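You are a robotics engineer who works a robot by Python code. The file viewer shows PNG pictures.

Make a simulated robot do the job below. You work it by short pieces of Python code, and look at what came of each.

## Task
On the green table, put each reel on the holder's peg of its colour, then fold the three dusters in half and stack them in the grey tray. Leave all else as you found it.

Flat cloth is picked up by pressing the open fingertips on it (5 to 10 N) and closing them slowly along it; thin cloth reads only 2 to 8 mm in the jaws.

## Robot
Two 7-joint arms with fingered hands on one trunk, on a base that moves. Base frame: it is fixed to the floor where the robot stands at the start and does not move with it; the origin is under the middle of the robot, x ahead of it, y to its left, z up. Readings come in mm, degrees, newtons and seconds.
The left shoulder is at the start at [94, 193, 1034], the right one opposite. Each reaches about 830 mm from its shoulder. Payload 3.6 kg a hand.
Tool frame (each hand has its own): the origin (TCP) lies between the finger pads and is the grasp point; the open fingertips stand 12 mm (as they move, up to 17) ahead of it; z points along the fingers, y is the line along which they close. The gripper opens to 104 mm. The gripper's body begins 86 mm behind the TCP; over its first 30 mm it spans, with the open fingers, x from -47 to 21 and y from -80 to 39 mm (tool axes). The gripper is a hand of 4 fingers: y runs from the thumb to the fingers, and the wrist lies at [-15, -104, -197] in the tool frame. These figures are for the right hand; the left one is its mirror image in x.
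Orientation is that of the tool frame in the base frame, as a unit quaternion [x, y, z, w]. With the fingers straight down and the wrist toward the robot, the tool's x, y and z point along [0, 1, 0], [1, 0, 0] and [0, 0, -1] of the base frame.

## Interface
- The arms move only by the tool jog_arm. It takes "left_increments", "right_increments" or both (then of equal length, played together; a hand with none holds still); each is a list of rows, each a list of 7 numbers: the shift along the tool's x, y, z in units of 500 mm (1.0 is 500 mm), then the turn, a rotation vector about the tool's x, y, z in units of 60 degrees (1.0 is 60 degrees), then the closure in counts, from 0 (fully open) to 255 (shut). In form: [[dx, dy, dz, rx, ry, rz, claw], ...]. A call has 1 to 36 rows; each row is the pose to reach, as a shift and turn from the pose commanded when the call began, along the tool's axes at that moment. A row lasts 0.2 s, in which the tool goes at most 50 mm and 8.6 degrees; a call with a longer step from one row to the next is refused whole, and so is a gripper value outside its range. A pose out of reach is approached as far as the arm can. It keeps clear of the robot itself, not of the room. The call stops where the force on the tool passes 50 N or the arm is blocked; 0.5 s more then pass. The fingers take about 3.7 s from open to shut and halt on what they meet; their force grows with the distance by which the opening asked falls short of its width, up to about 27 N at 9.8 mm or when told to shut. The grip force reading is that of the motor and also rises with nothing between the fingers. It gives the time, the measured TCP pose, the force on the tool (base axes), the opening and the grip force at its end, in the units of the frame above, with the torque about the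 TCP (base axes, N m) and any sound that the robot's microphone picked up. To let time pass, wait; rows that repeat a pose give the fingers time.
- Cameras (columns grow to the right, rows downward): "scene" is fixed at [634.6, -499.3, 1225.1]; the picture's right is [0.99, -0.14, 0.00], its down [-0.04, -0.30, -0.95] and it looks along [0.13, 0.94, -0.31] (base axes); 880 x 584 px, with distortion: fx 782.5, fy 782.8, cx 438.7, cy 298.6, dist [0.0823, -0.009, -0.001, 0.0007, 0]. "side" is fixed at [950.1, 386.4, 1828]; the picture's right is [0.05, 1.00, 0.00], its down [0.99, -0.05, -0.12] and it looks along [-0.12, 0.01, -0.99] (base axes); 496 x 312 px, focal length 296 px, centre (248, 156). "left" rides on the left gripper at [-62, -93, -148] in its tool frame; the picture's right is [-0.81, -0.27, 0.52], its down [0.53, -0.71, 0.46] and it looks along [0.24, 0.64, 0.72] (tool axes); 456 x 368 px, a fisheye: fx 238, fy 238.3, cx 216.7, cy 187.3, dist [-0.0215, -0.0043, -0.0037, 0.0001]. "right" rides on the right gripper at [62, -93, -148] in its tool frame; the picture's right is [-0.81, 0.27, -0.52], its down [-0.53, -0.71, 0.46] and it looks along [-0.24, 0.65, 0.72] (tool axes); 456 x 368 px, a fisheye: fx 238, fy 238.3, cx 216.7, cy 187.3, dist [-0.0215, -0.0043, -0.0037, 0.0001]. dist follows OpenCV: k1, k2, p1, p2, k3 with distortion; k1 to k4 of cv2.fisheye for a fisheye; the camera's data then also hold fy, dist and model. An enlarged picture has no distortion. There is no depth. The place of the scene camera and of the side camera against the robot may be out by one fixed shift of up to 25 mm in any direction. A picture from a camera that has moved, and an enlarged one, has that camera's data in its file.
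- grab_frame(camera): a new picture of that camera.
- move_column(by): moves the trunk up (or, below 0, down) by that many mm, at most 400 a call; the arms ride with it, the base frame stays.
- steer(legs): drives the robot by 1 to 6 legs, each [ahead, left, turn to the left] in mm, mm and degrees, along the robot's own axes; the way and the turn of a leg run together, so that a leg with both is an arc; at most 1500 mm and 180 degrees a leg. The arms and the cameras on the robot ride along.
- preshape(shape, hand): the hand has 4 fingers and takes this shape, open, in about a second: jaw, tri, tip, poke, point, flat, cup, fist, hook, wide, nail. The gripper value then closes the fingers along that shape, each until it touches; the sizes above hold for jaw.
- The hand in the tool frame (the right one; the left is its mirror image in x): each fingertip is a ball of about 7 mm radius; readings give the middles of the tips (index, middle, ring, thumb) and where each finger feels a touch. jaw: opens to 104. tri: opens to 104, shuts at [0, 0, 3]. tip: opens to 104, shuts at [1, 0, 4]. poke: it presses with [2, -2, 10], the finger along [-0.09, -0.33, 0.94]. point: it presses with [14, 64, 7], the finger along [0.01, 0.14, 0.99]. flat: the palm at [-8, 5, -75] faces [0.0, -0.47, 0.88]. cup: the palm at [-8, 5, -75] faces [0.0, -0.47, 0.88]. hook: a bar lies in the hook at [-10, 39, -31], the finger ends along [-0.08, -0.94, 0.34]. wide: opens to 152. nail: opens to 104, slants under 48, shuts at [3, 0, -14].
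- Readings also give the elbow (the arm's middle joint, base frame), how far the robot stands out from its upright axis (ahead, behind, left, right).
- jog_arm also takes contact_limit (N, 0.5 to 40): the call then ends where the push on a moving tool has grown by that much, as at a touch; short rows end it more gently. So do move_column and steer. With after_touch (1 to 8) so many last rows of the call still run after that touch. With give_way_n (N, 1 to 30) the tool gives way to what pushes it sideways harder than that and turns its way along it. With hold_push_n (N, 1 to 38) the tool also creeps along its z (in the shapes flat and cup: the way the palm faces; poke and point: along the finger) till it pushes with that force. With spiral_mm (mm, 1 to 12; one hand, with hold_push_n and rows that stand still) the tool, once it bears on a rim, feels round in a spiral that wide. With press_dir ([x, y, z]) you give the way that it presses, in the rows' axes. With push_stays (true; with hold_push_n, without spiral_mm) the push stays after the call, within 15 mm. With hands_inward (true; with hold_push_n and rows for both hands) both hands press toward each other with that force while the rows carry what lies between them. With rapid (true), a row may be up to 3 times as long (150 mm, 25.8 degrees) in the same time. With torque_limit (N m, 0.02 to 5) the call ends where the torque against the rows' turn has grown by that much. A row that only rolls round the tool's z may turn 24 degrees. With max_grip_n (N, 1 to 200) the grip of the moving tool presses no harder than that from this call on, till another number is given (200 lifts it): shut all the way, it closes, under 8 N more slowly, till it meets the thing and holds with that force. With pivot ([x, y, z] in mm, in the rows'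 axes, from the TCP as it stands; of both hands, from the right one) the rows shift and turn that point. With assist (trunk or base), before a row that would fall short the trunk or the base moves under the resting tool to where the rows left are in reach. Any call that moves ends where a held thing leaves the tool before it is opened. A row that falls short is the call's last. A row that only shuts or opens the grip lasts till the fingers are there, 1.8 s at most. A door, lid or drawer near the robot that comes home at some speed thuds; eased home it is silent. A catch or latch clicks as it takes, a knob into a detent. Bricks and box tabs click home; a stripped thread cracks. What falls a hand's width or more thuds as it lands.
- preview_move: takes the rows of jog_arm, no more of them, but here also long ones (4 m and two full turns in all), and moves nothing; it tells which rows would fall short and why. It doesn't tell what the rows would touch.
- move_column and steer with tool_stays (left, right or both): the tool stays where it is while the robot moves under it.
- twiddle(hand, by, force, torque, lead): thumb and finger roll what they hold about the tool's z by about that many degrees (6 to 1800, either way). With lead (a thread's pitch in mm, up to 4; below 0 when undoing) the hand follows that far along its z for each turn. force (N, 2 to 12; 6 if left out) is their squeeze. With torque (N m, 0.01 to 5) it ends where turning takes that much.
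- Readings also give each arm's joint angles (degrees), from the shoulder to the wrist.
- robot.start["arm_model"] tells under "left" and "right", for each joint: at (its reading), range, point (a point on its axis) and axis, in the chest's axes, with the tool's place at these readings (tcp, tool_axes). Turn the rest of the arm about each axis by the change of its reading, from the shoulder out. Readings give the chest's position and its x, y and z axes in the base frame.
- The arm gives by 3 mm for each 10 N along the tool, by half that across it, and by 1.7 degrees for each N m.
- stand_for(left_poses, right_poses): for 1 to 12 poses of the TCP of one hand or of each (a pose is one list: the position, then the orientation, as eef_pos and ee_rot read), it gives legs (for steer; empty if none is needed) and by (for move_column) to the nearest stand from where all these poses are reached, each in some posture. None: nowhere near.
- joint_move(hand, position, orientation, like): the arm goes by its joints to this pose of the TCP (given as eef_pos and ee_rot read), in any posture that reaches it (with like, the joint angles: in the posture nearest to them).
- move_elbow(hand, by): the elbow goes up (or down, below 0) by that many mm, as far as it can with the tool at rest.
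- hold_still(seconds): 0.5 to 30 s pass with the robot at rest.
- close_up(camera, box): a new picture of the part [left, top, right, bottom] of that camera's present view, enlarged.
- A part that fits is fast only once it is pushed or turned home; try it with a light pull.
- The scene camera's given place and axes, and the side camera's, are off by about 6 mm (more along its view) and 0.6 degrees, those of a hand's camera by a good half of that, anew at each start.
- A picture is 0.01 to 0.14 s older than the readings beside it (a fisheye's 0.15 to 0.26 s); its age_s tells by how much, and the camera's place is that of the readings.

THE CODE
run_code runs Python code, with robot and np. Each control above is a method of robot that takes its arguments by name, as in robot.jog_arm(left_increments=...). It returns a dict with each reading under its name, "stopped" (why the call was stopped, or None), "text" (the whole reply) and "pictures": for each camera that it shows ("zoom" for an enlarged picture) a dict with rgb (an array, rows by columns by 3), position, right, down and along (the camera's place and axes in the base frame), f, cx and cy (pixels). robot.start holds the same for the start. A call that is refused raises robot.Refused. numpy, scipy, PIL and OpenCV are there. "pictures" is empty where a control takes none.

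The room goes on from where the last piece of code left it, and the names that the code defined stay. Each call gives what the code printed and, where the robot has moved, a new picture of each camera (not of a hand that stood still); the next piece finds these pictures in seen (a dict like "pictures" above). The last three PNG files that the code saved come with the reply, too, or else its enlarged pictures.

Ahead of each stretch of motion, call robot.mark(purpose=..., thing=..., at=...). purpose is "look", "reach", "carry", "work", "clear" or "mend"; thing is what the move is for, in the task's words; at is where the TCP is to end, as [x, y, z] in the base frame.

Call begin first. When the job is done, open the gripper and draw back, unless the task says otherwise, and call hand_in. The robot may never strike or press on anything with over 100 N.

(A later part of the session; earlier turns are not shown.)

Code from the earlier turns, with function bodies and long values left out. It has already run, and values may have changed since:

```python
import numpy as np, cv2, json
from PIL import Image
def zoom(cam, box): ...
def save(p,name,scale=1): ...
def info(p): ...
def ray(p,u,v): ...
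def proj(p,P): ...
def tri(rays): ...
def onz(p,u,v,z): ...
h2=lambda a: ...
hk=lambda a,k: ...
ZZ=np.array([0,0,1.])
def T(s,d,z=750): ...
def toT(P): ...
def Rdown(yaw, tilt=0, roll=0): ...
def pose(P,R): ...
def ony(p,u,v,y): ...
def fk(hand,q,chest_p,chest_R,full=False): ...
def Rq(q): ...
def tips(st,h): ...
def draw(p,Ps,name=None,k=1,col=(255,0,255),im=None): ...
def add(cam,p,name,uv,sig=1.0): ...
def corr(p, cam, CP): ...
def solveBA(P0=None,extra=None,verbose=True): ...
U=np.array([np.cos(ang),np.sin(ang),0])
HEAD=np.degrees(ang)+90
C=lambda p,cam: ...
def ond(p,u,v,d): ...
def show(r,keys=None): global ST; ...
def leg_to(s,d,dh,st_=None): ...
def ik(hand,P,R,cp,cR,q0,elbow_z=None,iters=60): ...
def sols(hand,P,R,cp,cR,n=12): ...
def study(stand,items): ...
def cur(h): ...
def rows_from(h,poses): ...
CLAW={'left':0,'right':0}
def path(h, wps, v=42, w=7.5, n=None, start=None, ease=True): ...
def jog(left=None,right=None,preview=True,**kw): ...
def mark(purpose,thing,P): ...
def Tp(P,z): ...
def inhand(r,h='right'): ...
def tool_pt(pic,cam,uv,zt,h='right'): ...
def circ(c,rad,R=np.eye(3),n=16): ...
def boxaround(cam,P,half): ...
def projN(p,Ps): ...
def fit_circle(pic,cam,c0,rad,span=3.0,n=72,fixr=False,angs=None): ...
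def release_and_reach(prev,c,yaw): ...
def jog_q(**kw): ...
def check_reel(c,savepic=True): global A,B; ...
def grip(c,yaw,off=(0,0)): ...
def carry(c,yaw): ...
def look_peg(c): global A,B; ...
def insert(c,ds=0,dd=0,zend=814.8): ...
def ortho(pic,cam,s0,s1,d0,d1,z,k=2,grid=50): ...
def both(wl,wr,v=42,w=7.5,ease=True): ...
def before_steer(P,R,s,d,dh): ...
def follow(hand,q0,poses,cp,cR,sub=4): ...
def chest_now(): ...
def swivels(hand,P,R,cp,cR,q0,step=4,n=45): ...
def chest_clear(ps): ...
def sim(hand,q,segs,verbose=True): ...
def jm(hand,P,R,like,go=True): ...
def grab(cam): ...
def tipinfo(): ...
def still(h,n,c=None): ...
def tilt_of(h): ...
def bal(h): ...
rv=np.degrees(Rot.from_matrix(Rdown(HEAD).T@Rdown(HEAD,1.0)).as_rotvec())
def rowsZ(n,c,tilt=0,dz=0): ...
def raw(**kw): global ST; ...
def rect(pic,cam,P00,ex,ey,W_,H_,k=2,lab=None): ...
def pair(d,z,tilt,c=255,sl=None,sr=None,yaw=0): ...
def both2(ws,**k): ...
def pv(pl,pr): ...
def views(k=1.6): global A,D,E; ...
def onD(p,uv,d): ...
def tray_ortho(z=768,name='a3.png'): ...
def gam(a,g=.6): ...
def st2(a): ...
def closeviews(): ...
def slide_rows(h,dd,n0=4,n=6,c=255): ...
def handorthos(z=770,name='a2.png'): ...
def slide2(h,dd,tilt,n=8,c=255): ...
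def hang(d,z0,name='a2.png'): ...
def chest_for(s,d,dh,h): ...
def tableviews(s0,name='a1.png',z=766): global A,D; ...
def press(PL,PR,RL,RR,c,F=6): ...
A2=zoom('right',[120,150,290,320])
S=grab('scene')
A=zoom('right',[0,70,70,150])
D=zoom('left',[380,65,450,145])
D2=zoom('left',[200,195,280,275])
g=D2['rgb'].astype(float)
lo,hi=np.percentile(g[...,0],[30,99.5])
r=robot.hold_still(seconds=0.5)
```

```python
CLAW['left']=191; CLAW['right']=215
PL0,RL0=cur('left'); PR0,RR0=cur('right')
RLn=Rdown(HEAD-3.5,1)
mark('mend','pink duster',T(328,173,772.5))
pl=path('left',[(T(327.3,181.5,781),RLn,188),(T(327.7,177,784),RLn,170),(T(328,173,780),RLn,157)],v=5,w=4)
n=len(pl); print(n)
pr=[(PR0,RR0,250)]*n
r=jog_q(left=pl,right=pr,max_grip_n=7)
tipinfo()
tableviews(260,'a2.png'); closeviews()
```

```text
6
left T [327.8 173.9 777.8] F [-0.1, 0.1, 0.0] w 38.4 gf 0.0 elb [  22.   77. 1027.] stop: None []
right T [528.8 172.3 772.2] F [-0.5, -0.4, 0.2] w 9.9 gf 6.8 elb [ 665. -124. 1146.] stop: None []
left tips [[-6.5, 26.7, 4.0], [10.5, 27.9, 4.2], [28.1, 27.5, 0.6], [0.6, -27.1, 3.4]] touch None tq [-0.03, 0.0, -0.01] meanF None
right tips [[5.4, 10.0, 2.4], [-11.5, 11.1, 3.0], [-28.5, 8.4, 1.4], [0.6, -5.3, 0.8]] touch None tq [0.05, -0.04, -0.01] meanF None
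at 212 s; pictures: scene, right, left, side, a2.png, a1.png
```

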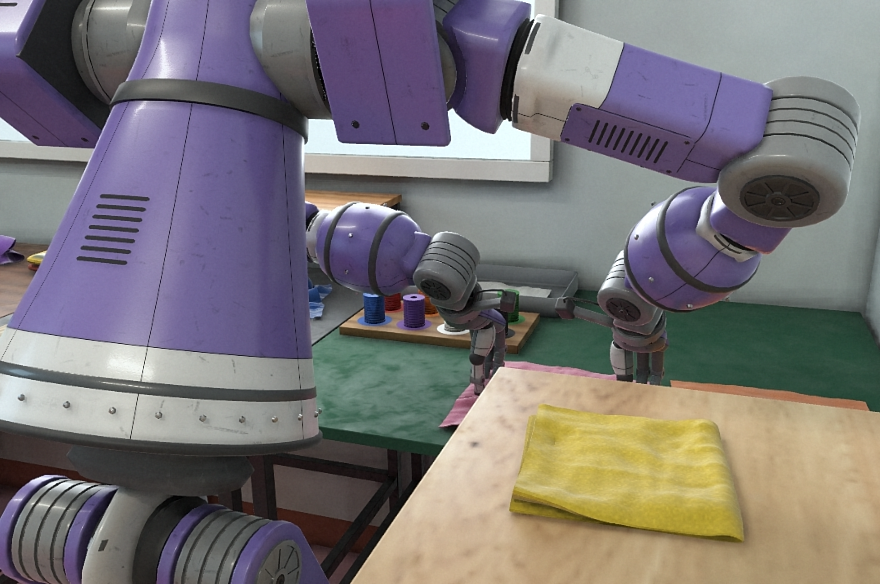

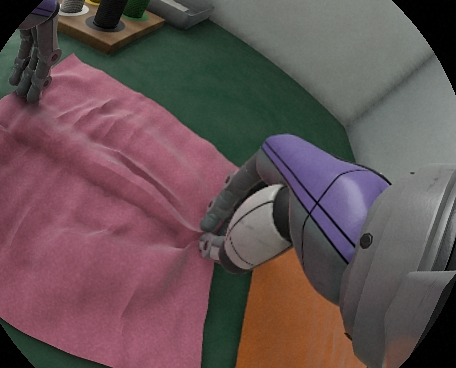

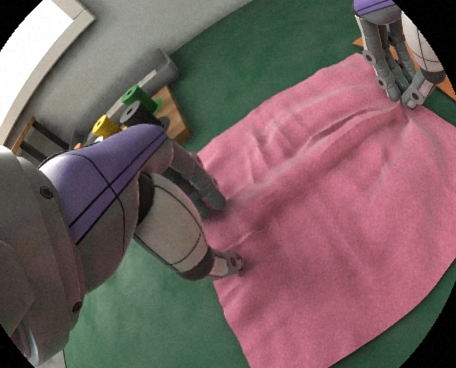

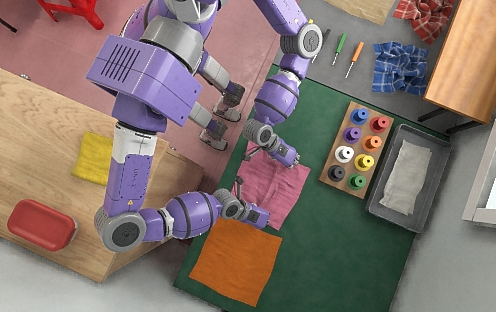

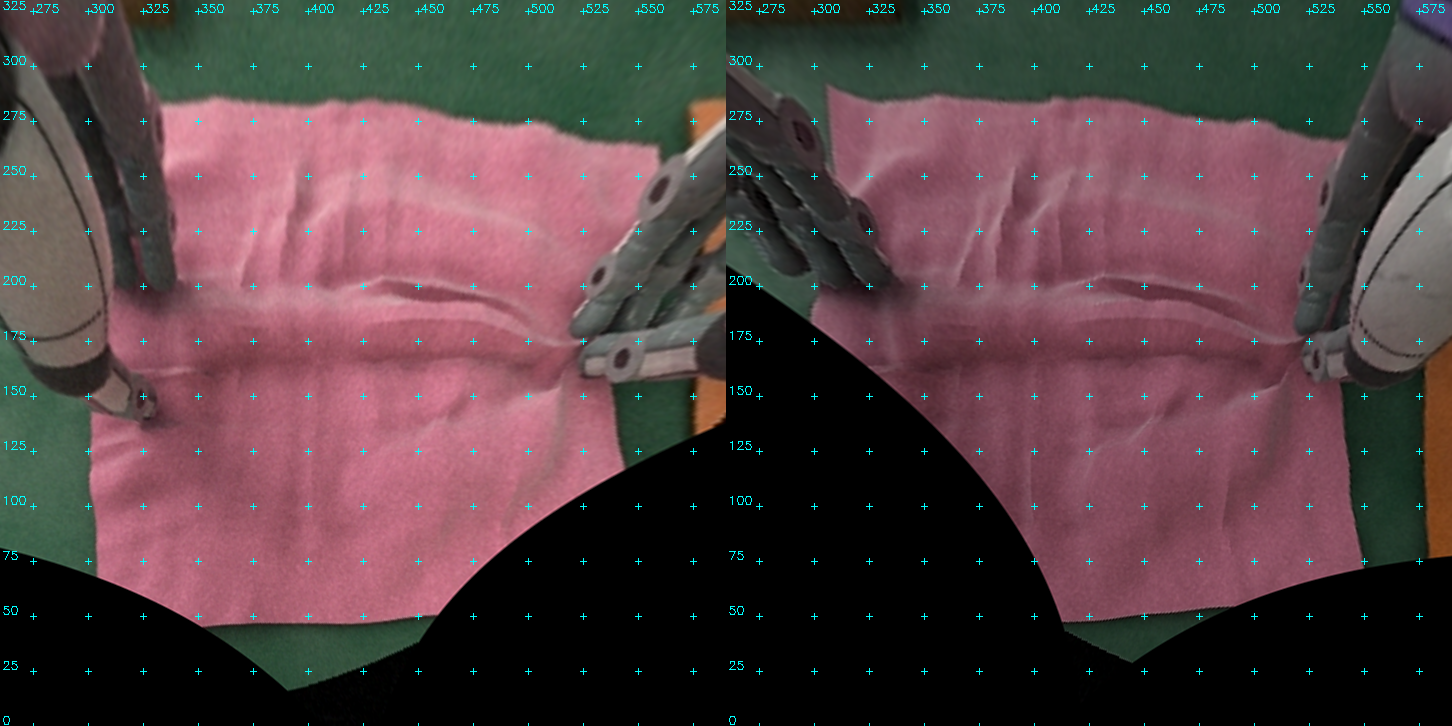

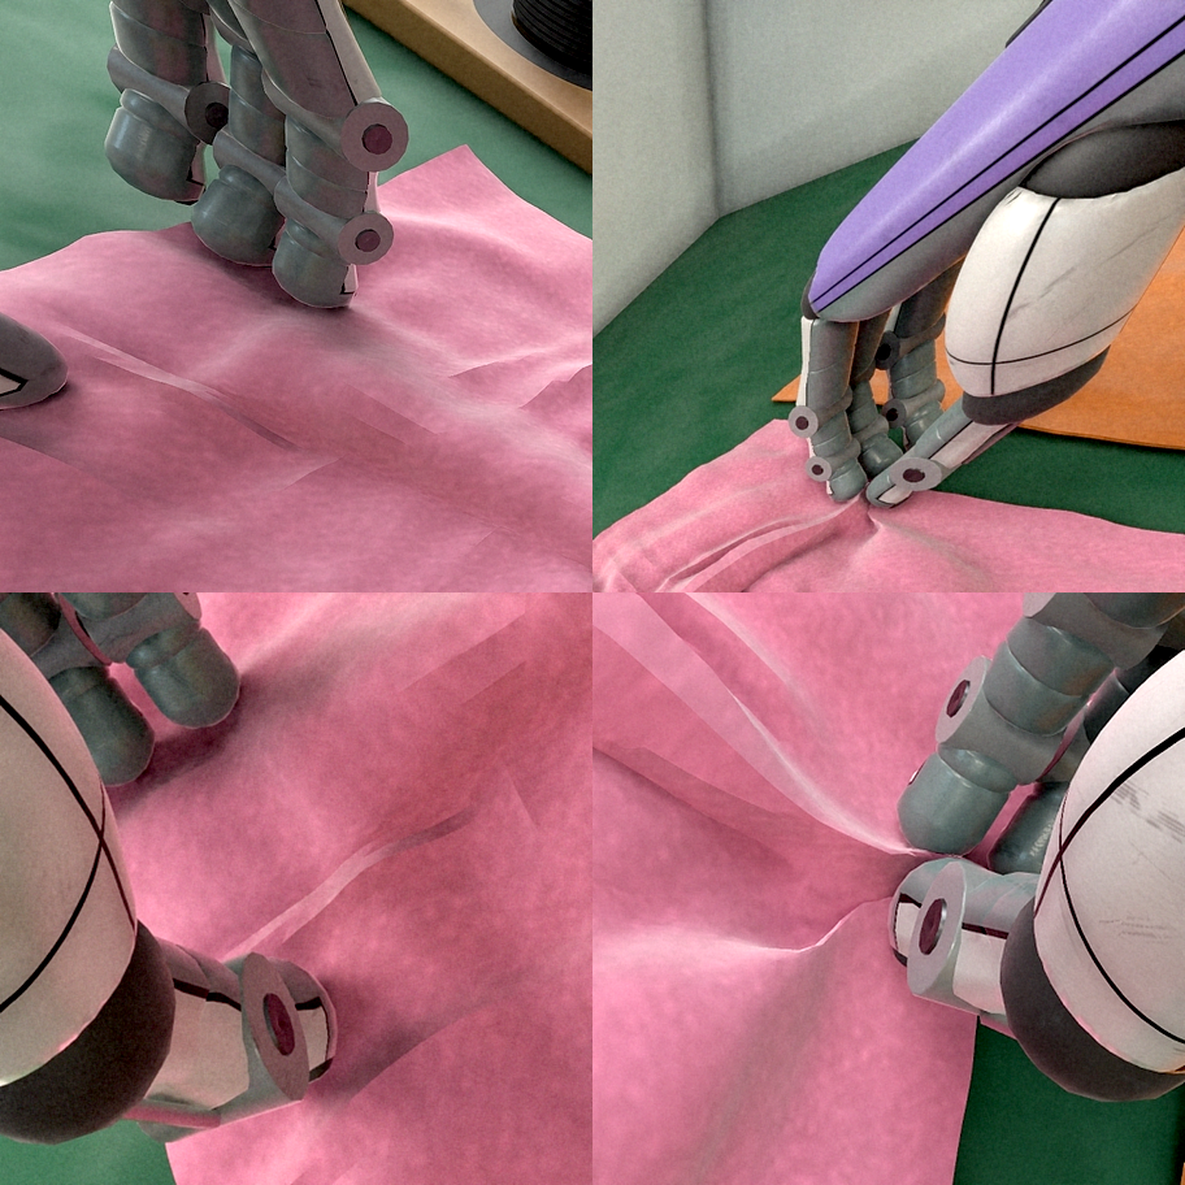

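```python
mark('reach','pink duster',T(328,173.5,772.5))
r=raw(left_increments=rowsZ(4,157),hold_push_n=7,push_stays=True,max_grip_n=12); tipinfo()
```

```text
left T [328.5 173.4 772.9] F [-1.0, -0.4, 9.0] w 39.4 gf 0.1 bal -0.189 tilt [ 0.9 -0.1] stop: None
left tips [[-6.5, 26.7, 4.0], [10.5, 27.9, 4.2], [28.1, 27.5, 0.6], [-0.1, -27.3, 2.8]] touch None tq [-0.16, 0.1, 0.01] meanF [-0.45, -0.1, 3.6]
right tips [[5.4, 10.0, 2.4], [-11.5, 11.1, 3.0], [-28.5, 8.4, 1.4], [0.6, -5.3, 0.8]] touch None tq [0.07, -0.06, -0.02] meanF [-0.7, -0.36, 0.13]
at 213 s; pictures: scene, left, side
```

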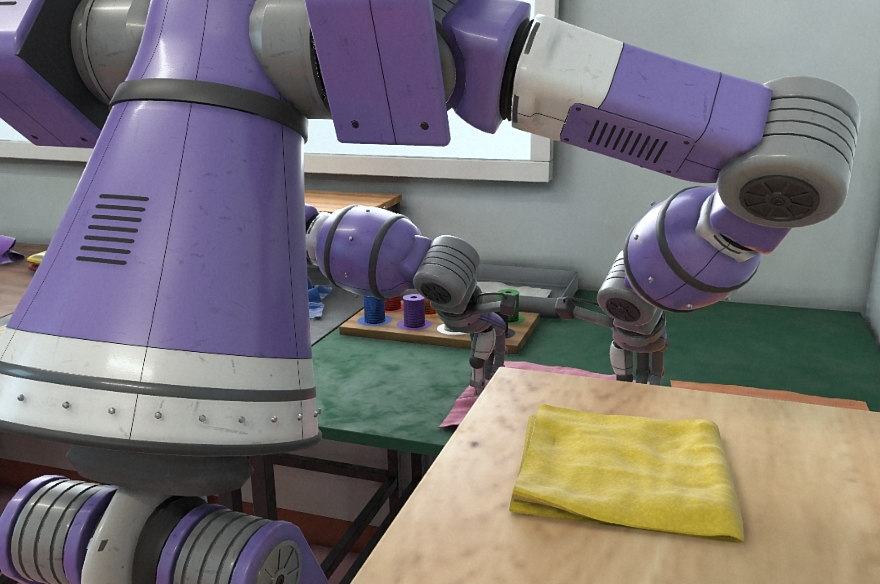

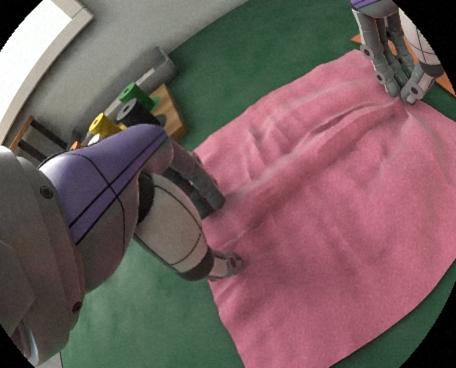

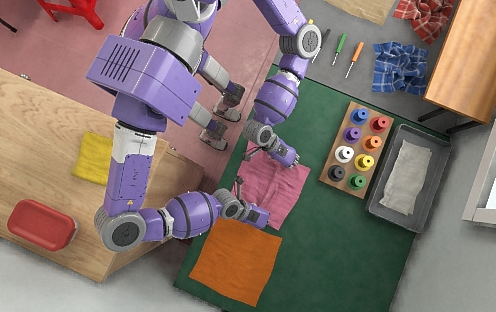

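```python
print(rv)
def rowsZ(n,c,tilt=0,dz=0): return [[0,0,dz/500,-tilt/60,0,0,c]]*n
mark('work','pink duster',T(328,173.5,772))
rows=rowsZ(3,157,-1.0)+rowsZ(3,253,-1.0,0.8)
r=raw(left_increments=rows,hold_push_n=7,max_grip_n=12); tipinfo()
tableviews(260,'a2.png'); closeviews()
```

```text
[-1.  0. -0.]
left T [328.  174.3 771.3] F [1.0, 1.7, 5.3] w 13.3 gf 11.7 bal 0.091 tilt [ 0.  -0.1] stop: None
left tips [[-5.6, 13.4, 2.0], [10.5, 12.8, 1.7], [28.2, 14.1, -0.5], [-1.1, 1.4, -2.2]] touch None tq [0.07, -0.06, -0.01] meanF [0.68, 1.14, 3.46]
right tips [[5.4, 10.0, 2.4], [-11.7, 10.0, 2.6], [-28.5, 8.4, 1.4], [0.6, -5.3, 0.8]] touch None tq [0.03, -0.05, -0.02] meanF [-0.71, -0.43, 0.29]
at 216 s; pictures: scene, left, side, a2.png, a1.png
```

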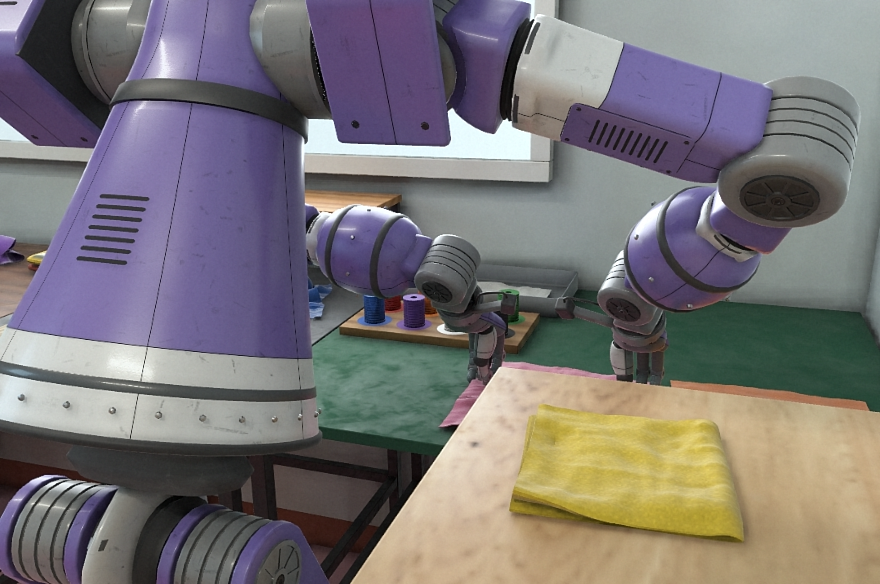

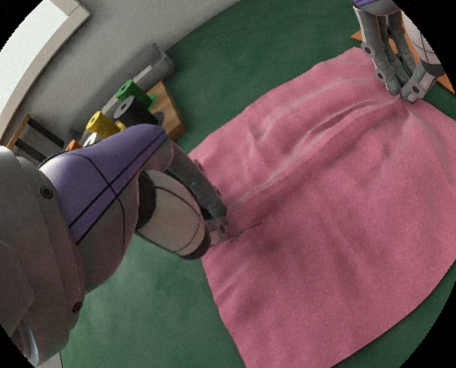

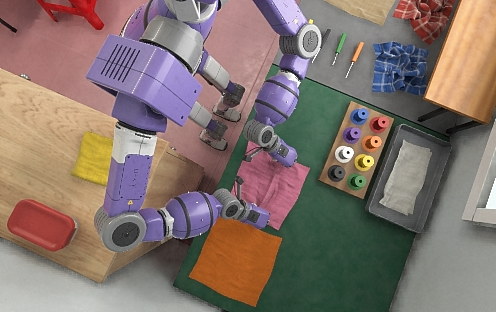

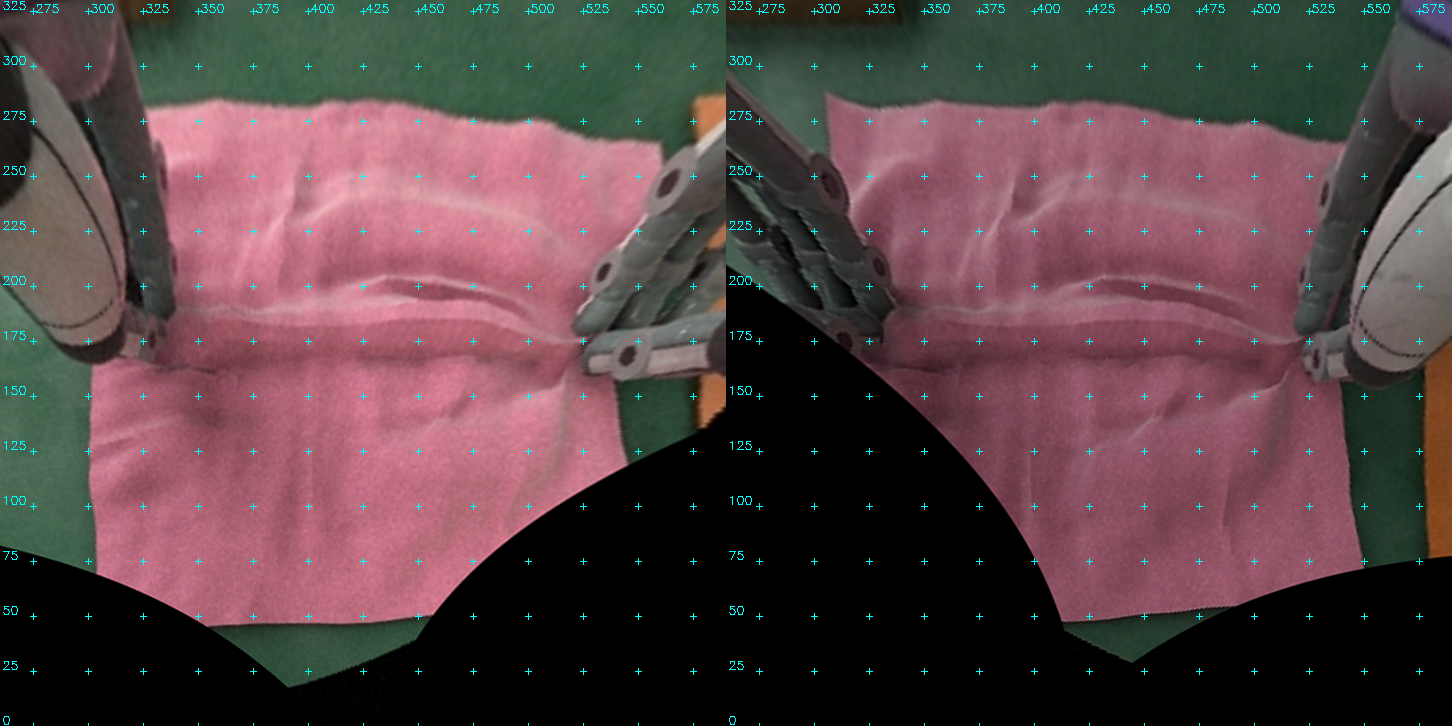

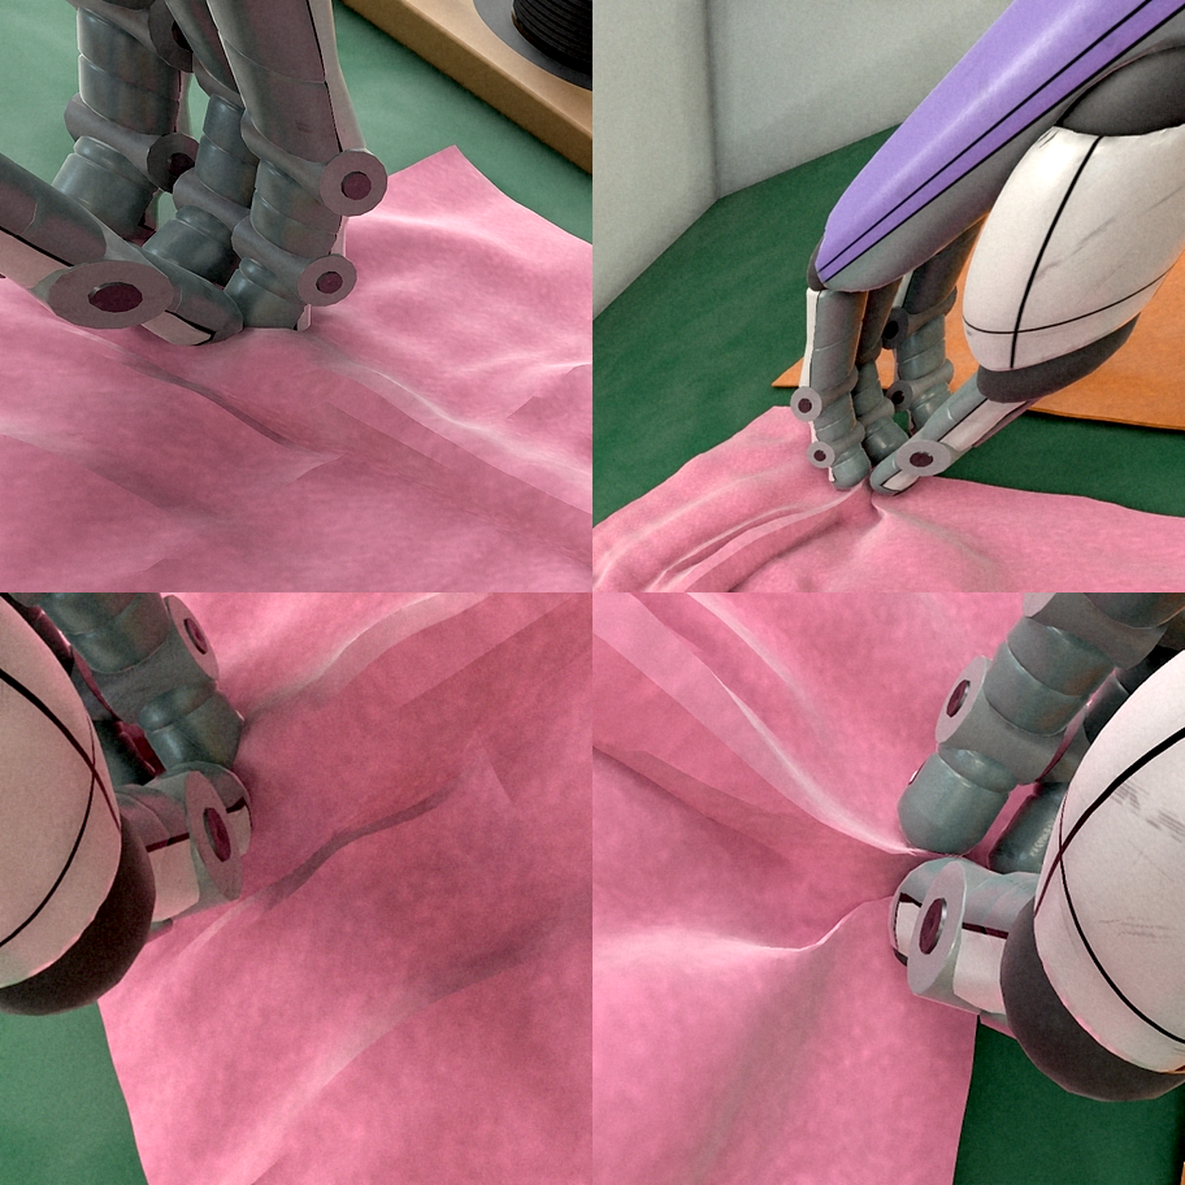

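```python
PL0,RL0=cur('left'); PR0,RR0=cur('right')
mark('work','pink duster',PL0+ZZ*22)
pl,pr=both([(PL0+ZZ*22+U*1,RL0,253)],[(PR0+ZZ*21-U*1,RR0,250)],v=6)
r=jog_q(left=pl,right=pr); tipinfo()
views(); closeviews()
A=grab('right'); D=grab('left'); save(np.hstack([D['rgb'],A['rgb']]),'a3.png',1.6)
```

```text
left T [328.5 173.1 784.7] F [-0.1, 0.1, 0.0] w 2.5 gf 0.1 elb [  21.   78. 1028.] stop: stopped in row 4 (left hand): the held thing left the tool; the commanded pose is now the measured one []
right T [528.8 172.8 787.3] F [-0.3, -0.1, -0.3] w 9.9 gf 7.4 elb [ 667. -127. 1156.] stop: stopped in row 4 (left hand): the held thing left the tool; the commanded pose is now the measured one []
left tips [[-6.9, 12.0, 4.3], [10.4, 8.9, 4.2], [27.5, 7.7, -0.4], [-0.2, -3.6, 2.0]] touch None tq [0.0, -0.01, -0.01] meanF None
right tips [[5.4, 10.0, 2.4], [-11.7, 10.0, 2.6], [-28.5, 8.4, 1.4], [0.6, -5.3, 0.8]] touch None tq [0.03, -0.04, -0.02] meanF None
at 217 s; pictures: scene, right, left, side, a2.png, a1.png, a3.png
```

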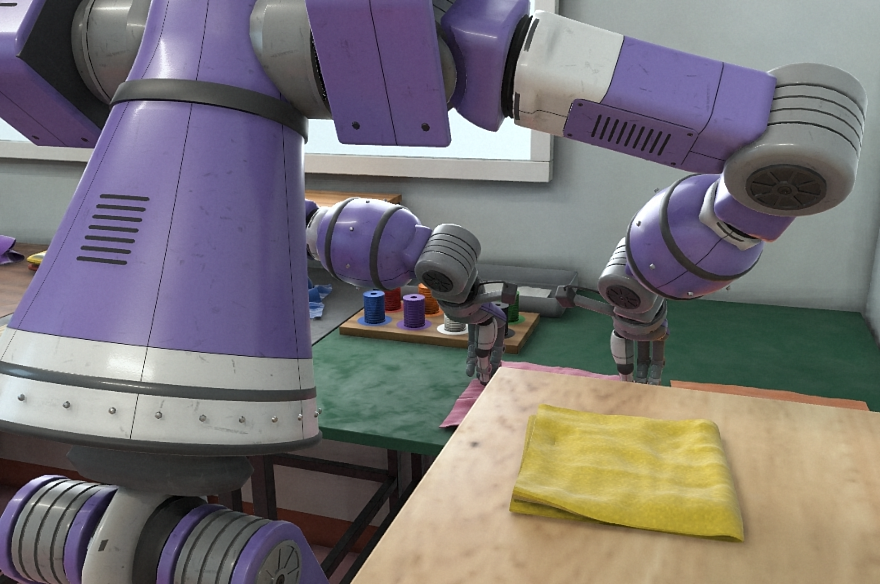

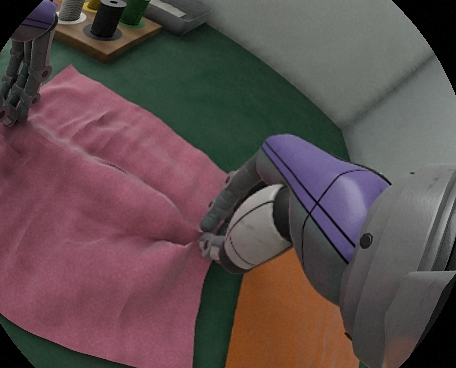

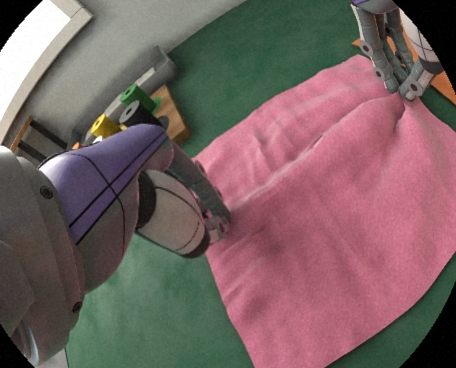

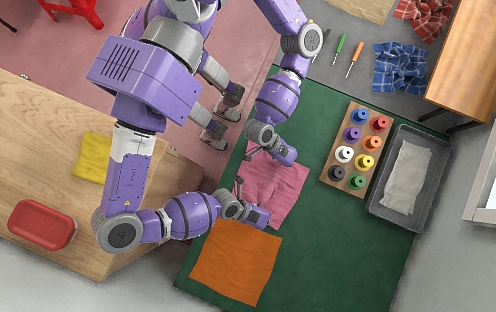

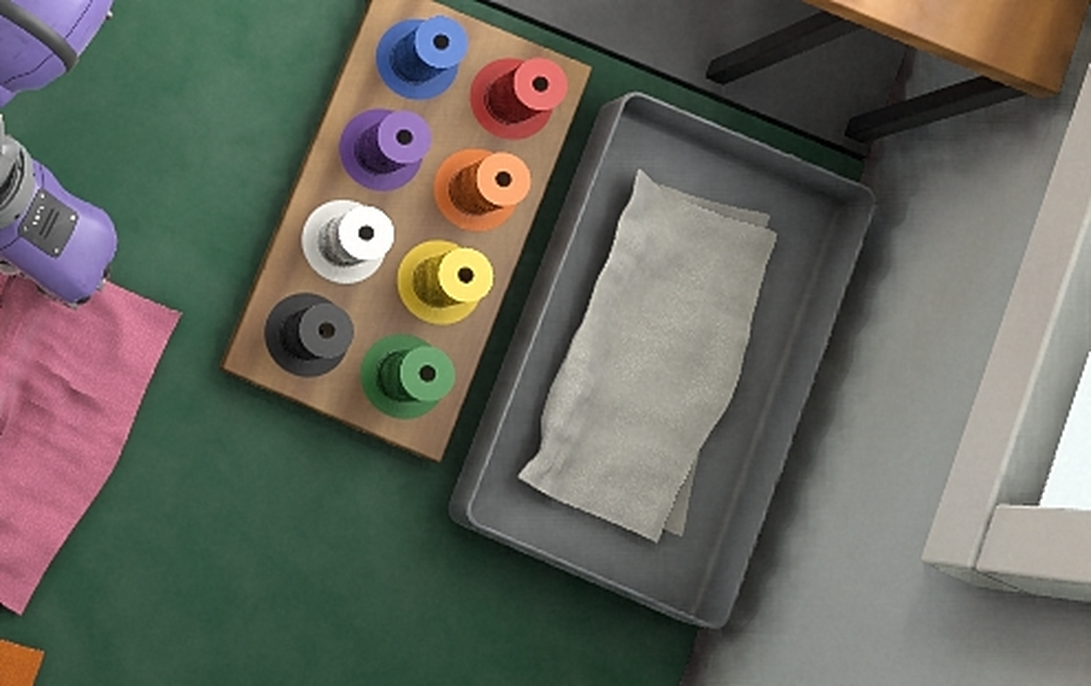

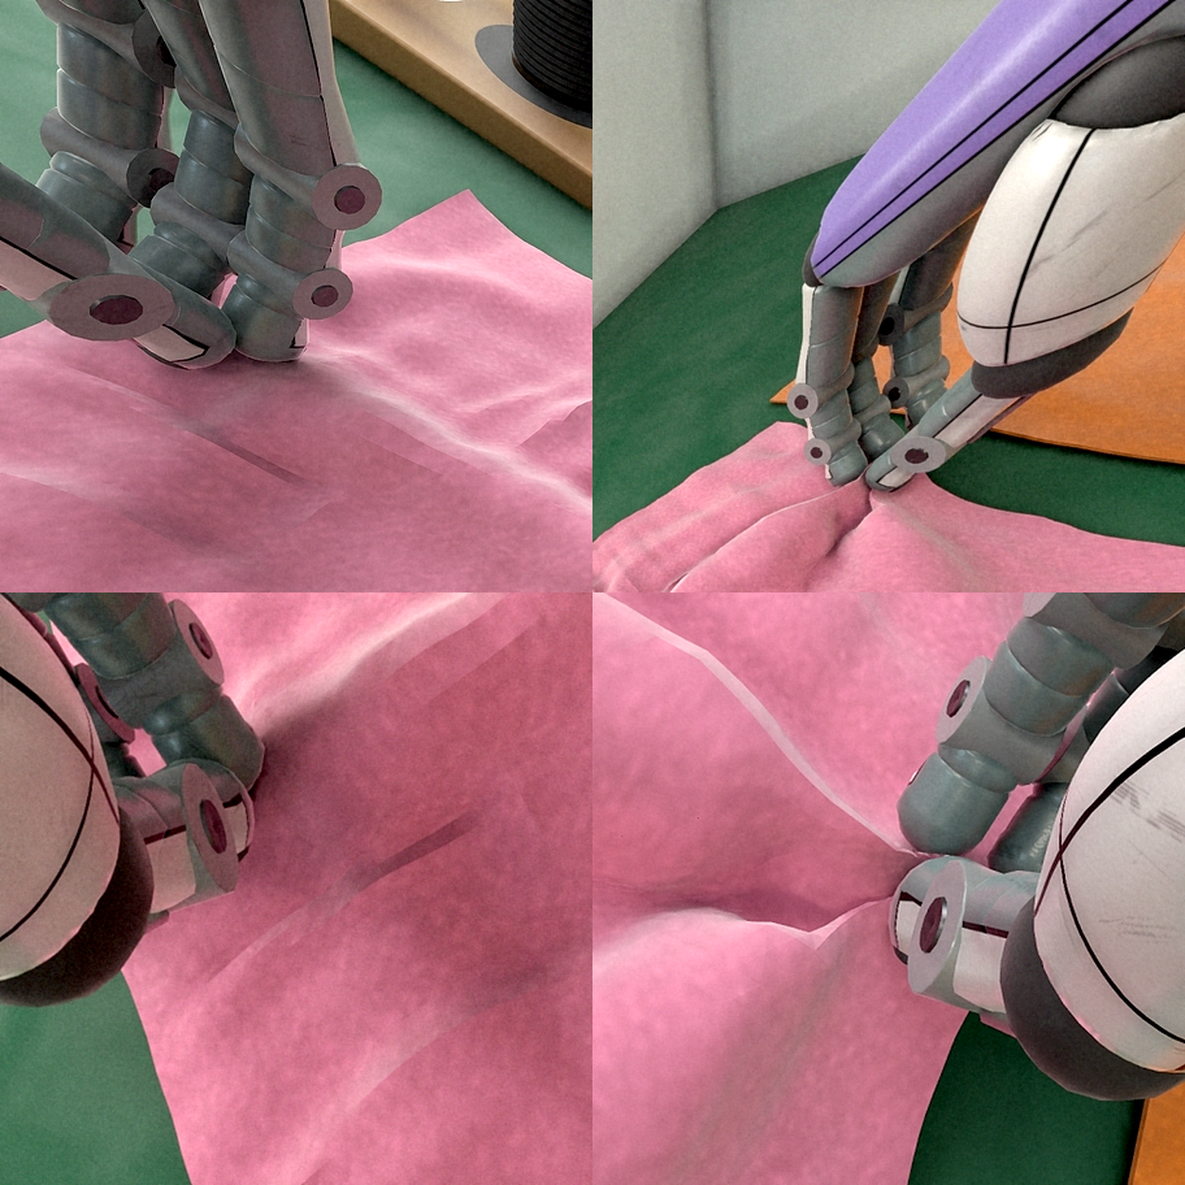

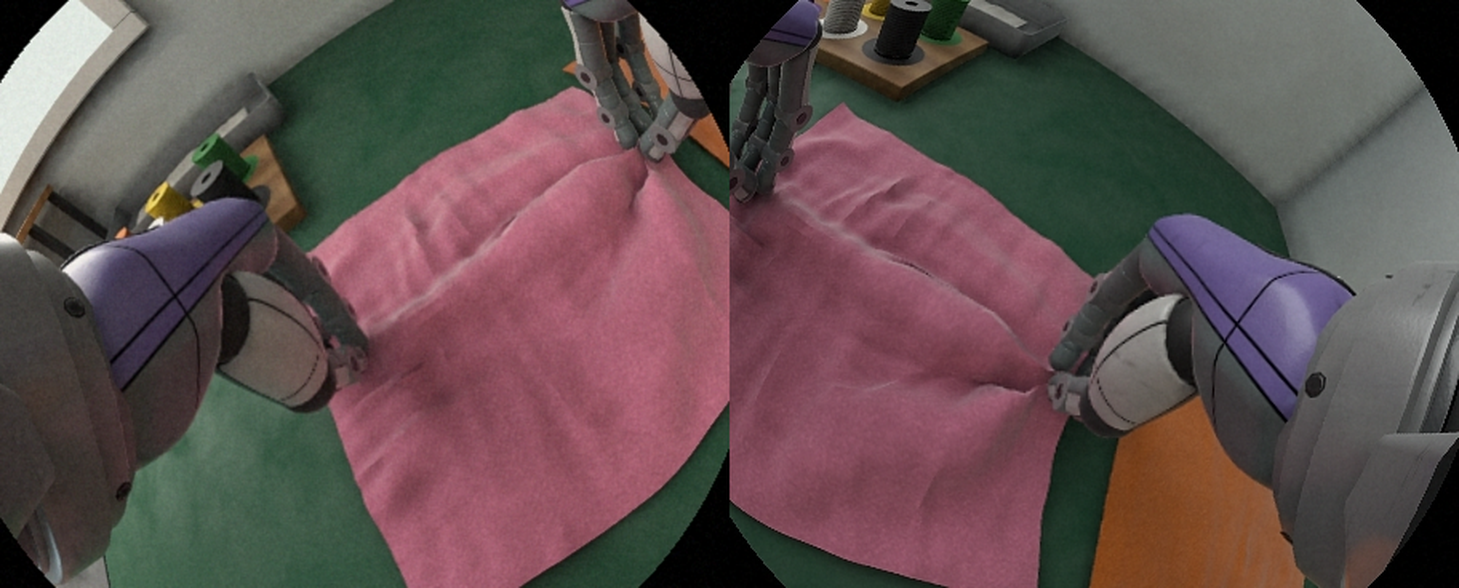

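```python
E=zoom('side',[225,135,325,235])
im=ortho(E,'side',270,590,10,320,766,k=3,grid=25)
Image.fromarray(st2(im)).save('a1.png')
tableviews(260,'a2.png')
Dz=zoom('left',[170,130,370,368]); 
Image.fromarray(st2(ortho(Dz,'left',280,440,30,260,766,k=4,grid=20))).save('a3.png')
```

```text
at 217 s; pictures: a1.png, a2.png, a3.png
```

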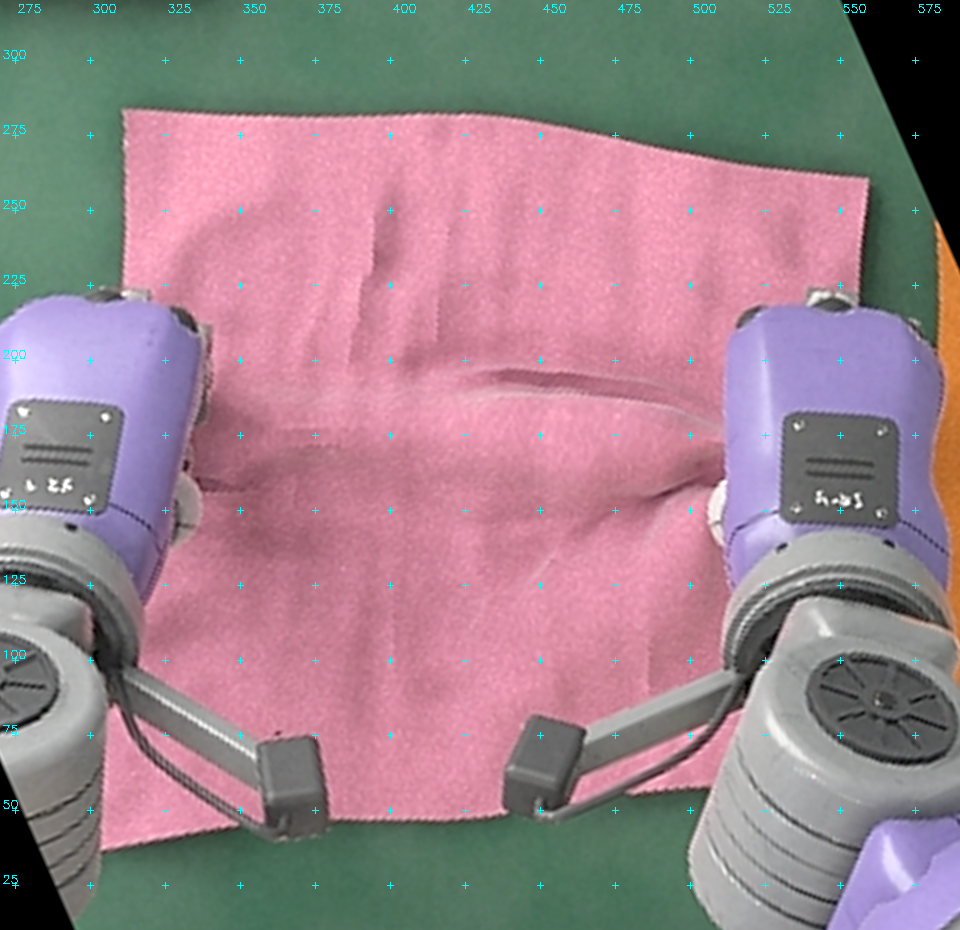

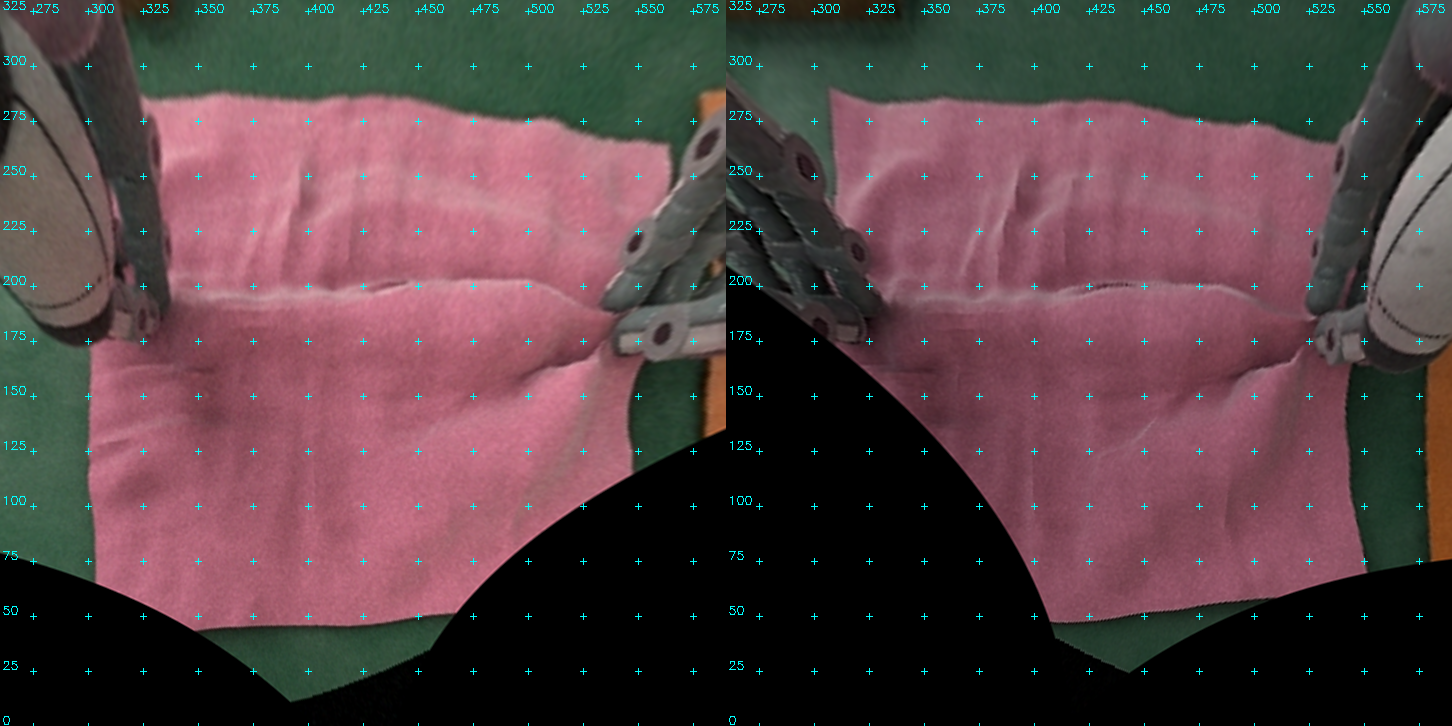

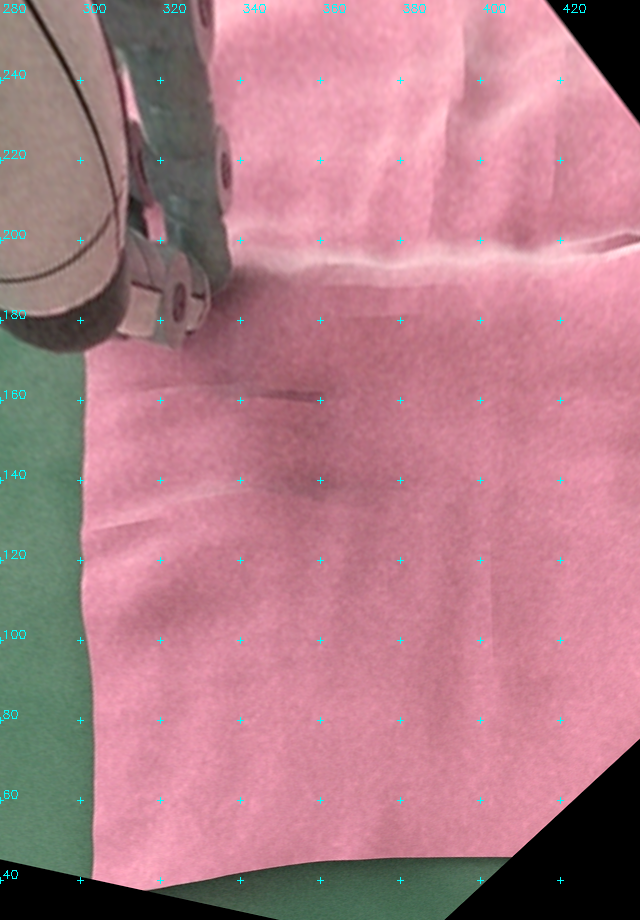

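```python
RLn=Rdown(HEAD-3.5,0.6)
PLt=T(324.5,172,779)
mark('mend','pink duster',Tp(PLt,772.5))
P0,R0=cur('left')
zs=[789,792,793,793,793,793,793,792,789,785,781,779]
cs=np.concatenate([[250],np.linspace(235,100,9),[100,100]])
pl=[]
for i,(z,c) in enumerate(zip(zs,cs)):
    u=min(1,(i+1)/8); pl.append((Tp(P0*(1-u)+PLt*u,z),RLn,c))
r=jog_q(left=pl)
r=raw(left_increments=rowsZ(5,100),hold_push_n=7.5,push_stays=True,max_grip_n=12); tipinfo()
tableviews(260,'a2.png'); closeviews()
```

```text
left T [324.7 172.6 779. ] F [-0.1, -0.1, 0.1] w 62.0 gf 0.0 elb [  18.   75. 1024.] stop: None []
left T [325.1 172.8 772.4] F [-1.3, 1.2, 9.2] w 62.6 gf 0.1 bal -0.154 tilt [ 0.5 -0.1] stop: None
left tips [[-6.2, 39.1, 3.7], [10.7, 38.7, 4.2], [27.2, 38.9, -0.1], [0.3, -39.9, 3.1]] touch None tq [-0.09, 0.15, 0.09] meanF [-0.39, 0.34, 3.54]
right tips [[5.4, 10.0, 2.4], [-11.7, 10.0, 2.6], [-28.5, 8.4, 1.4], [0.6, -5.3, 0.8]] touch None tq [0.04, -0.02, -0.01] meanF [-0.2, -0.15, -0.23]
at 222 s; pictures: scene, left, side, a2.png, a1.png
```

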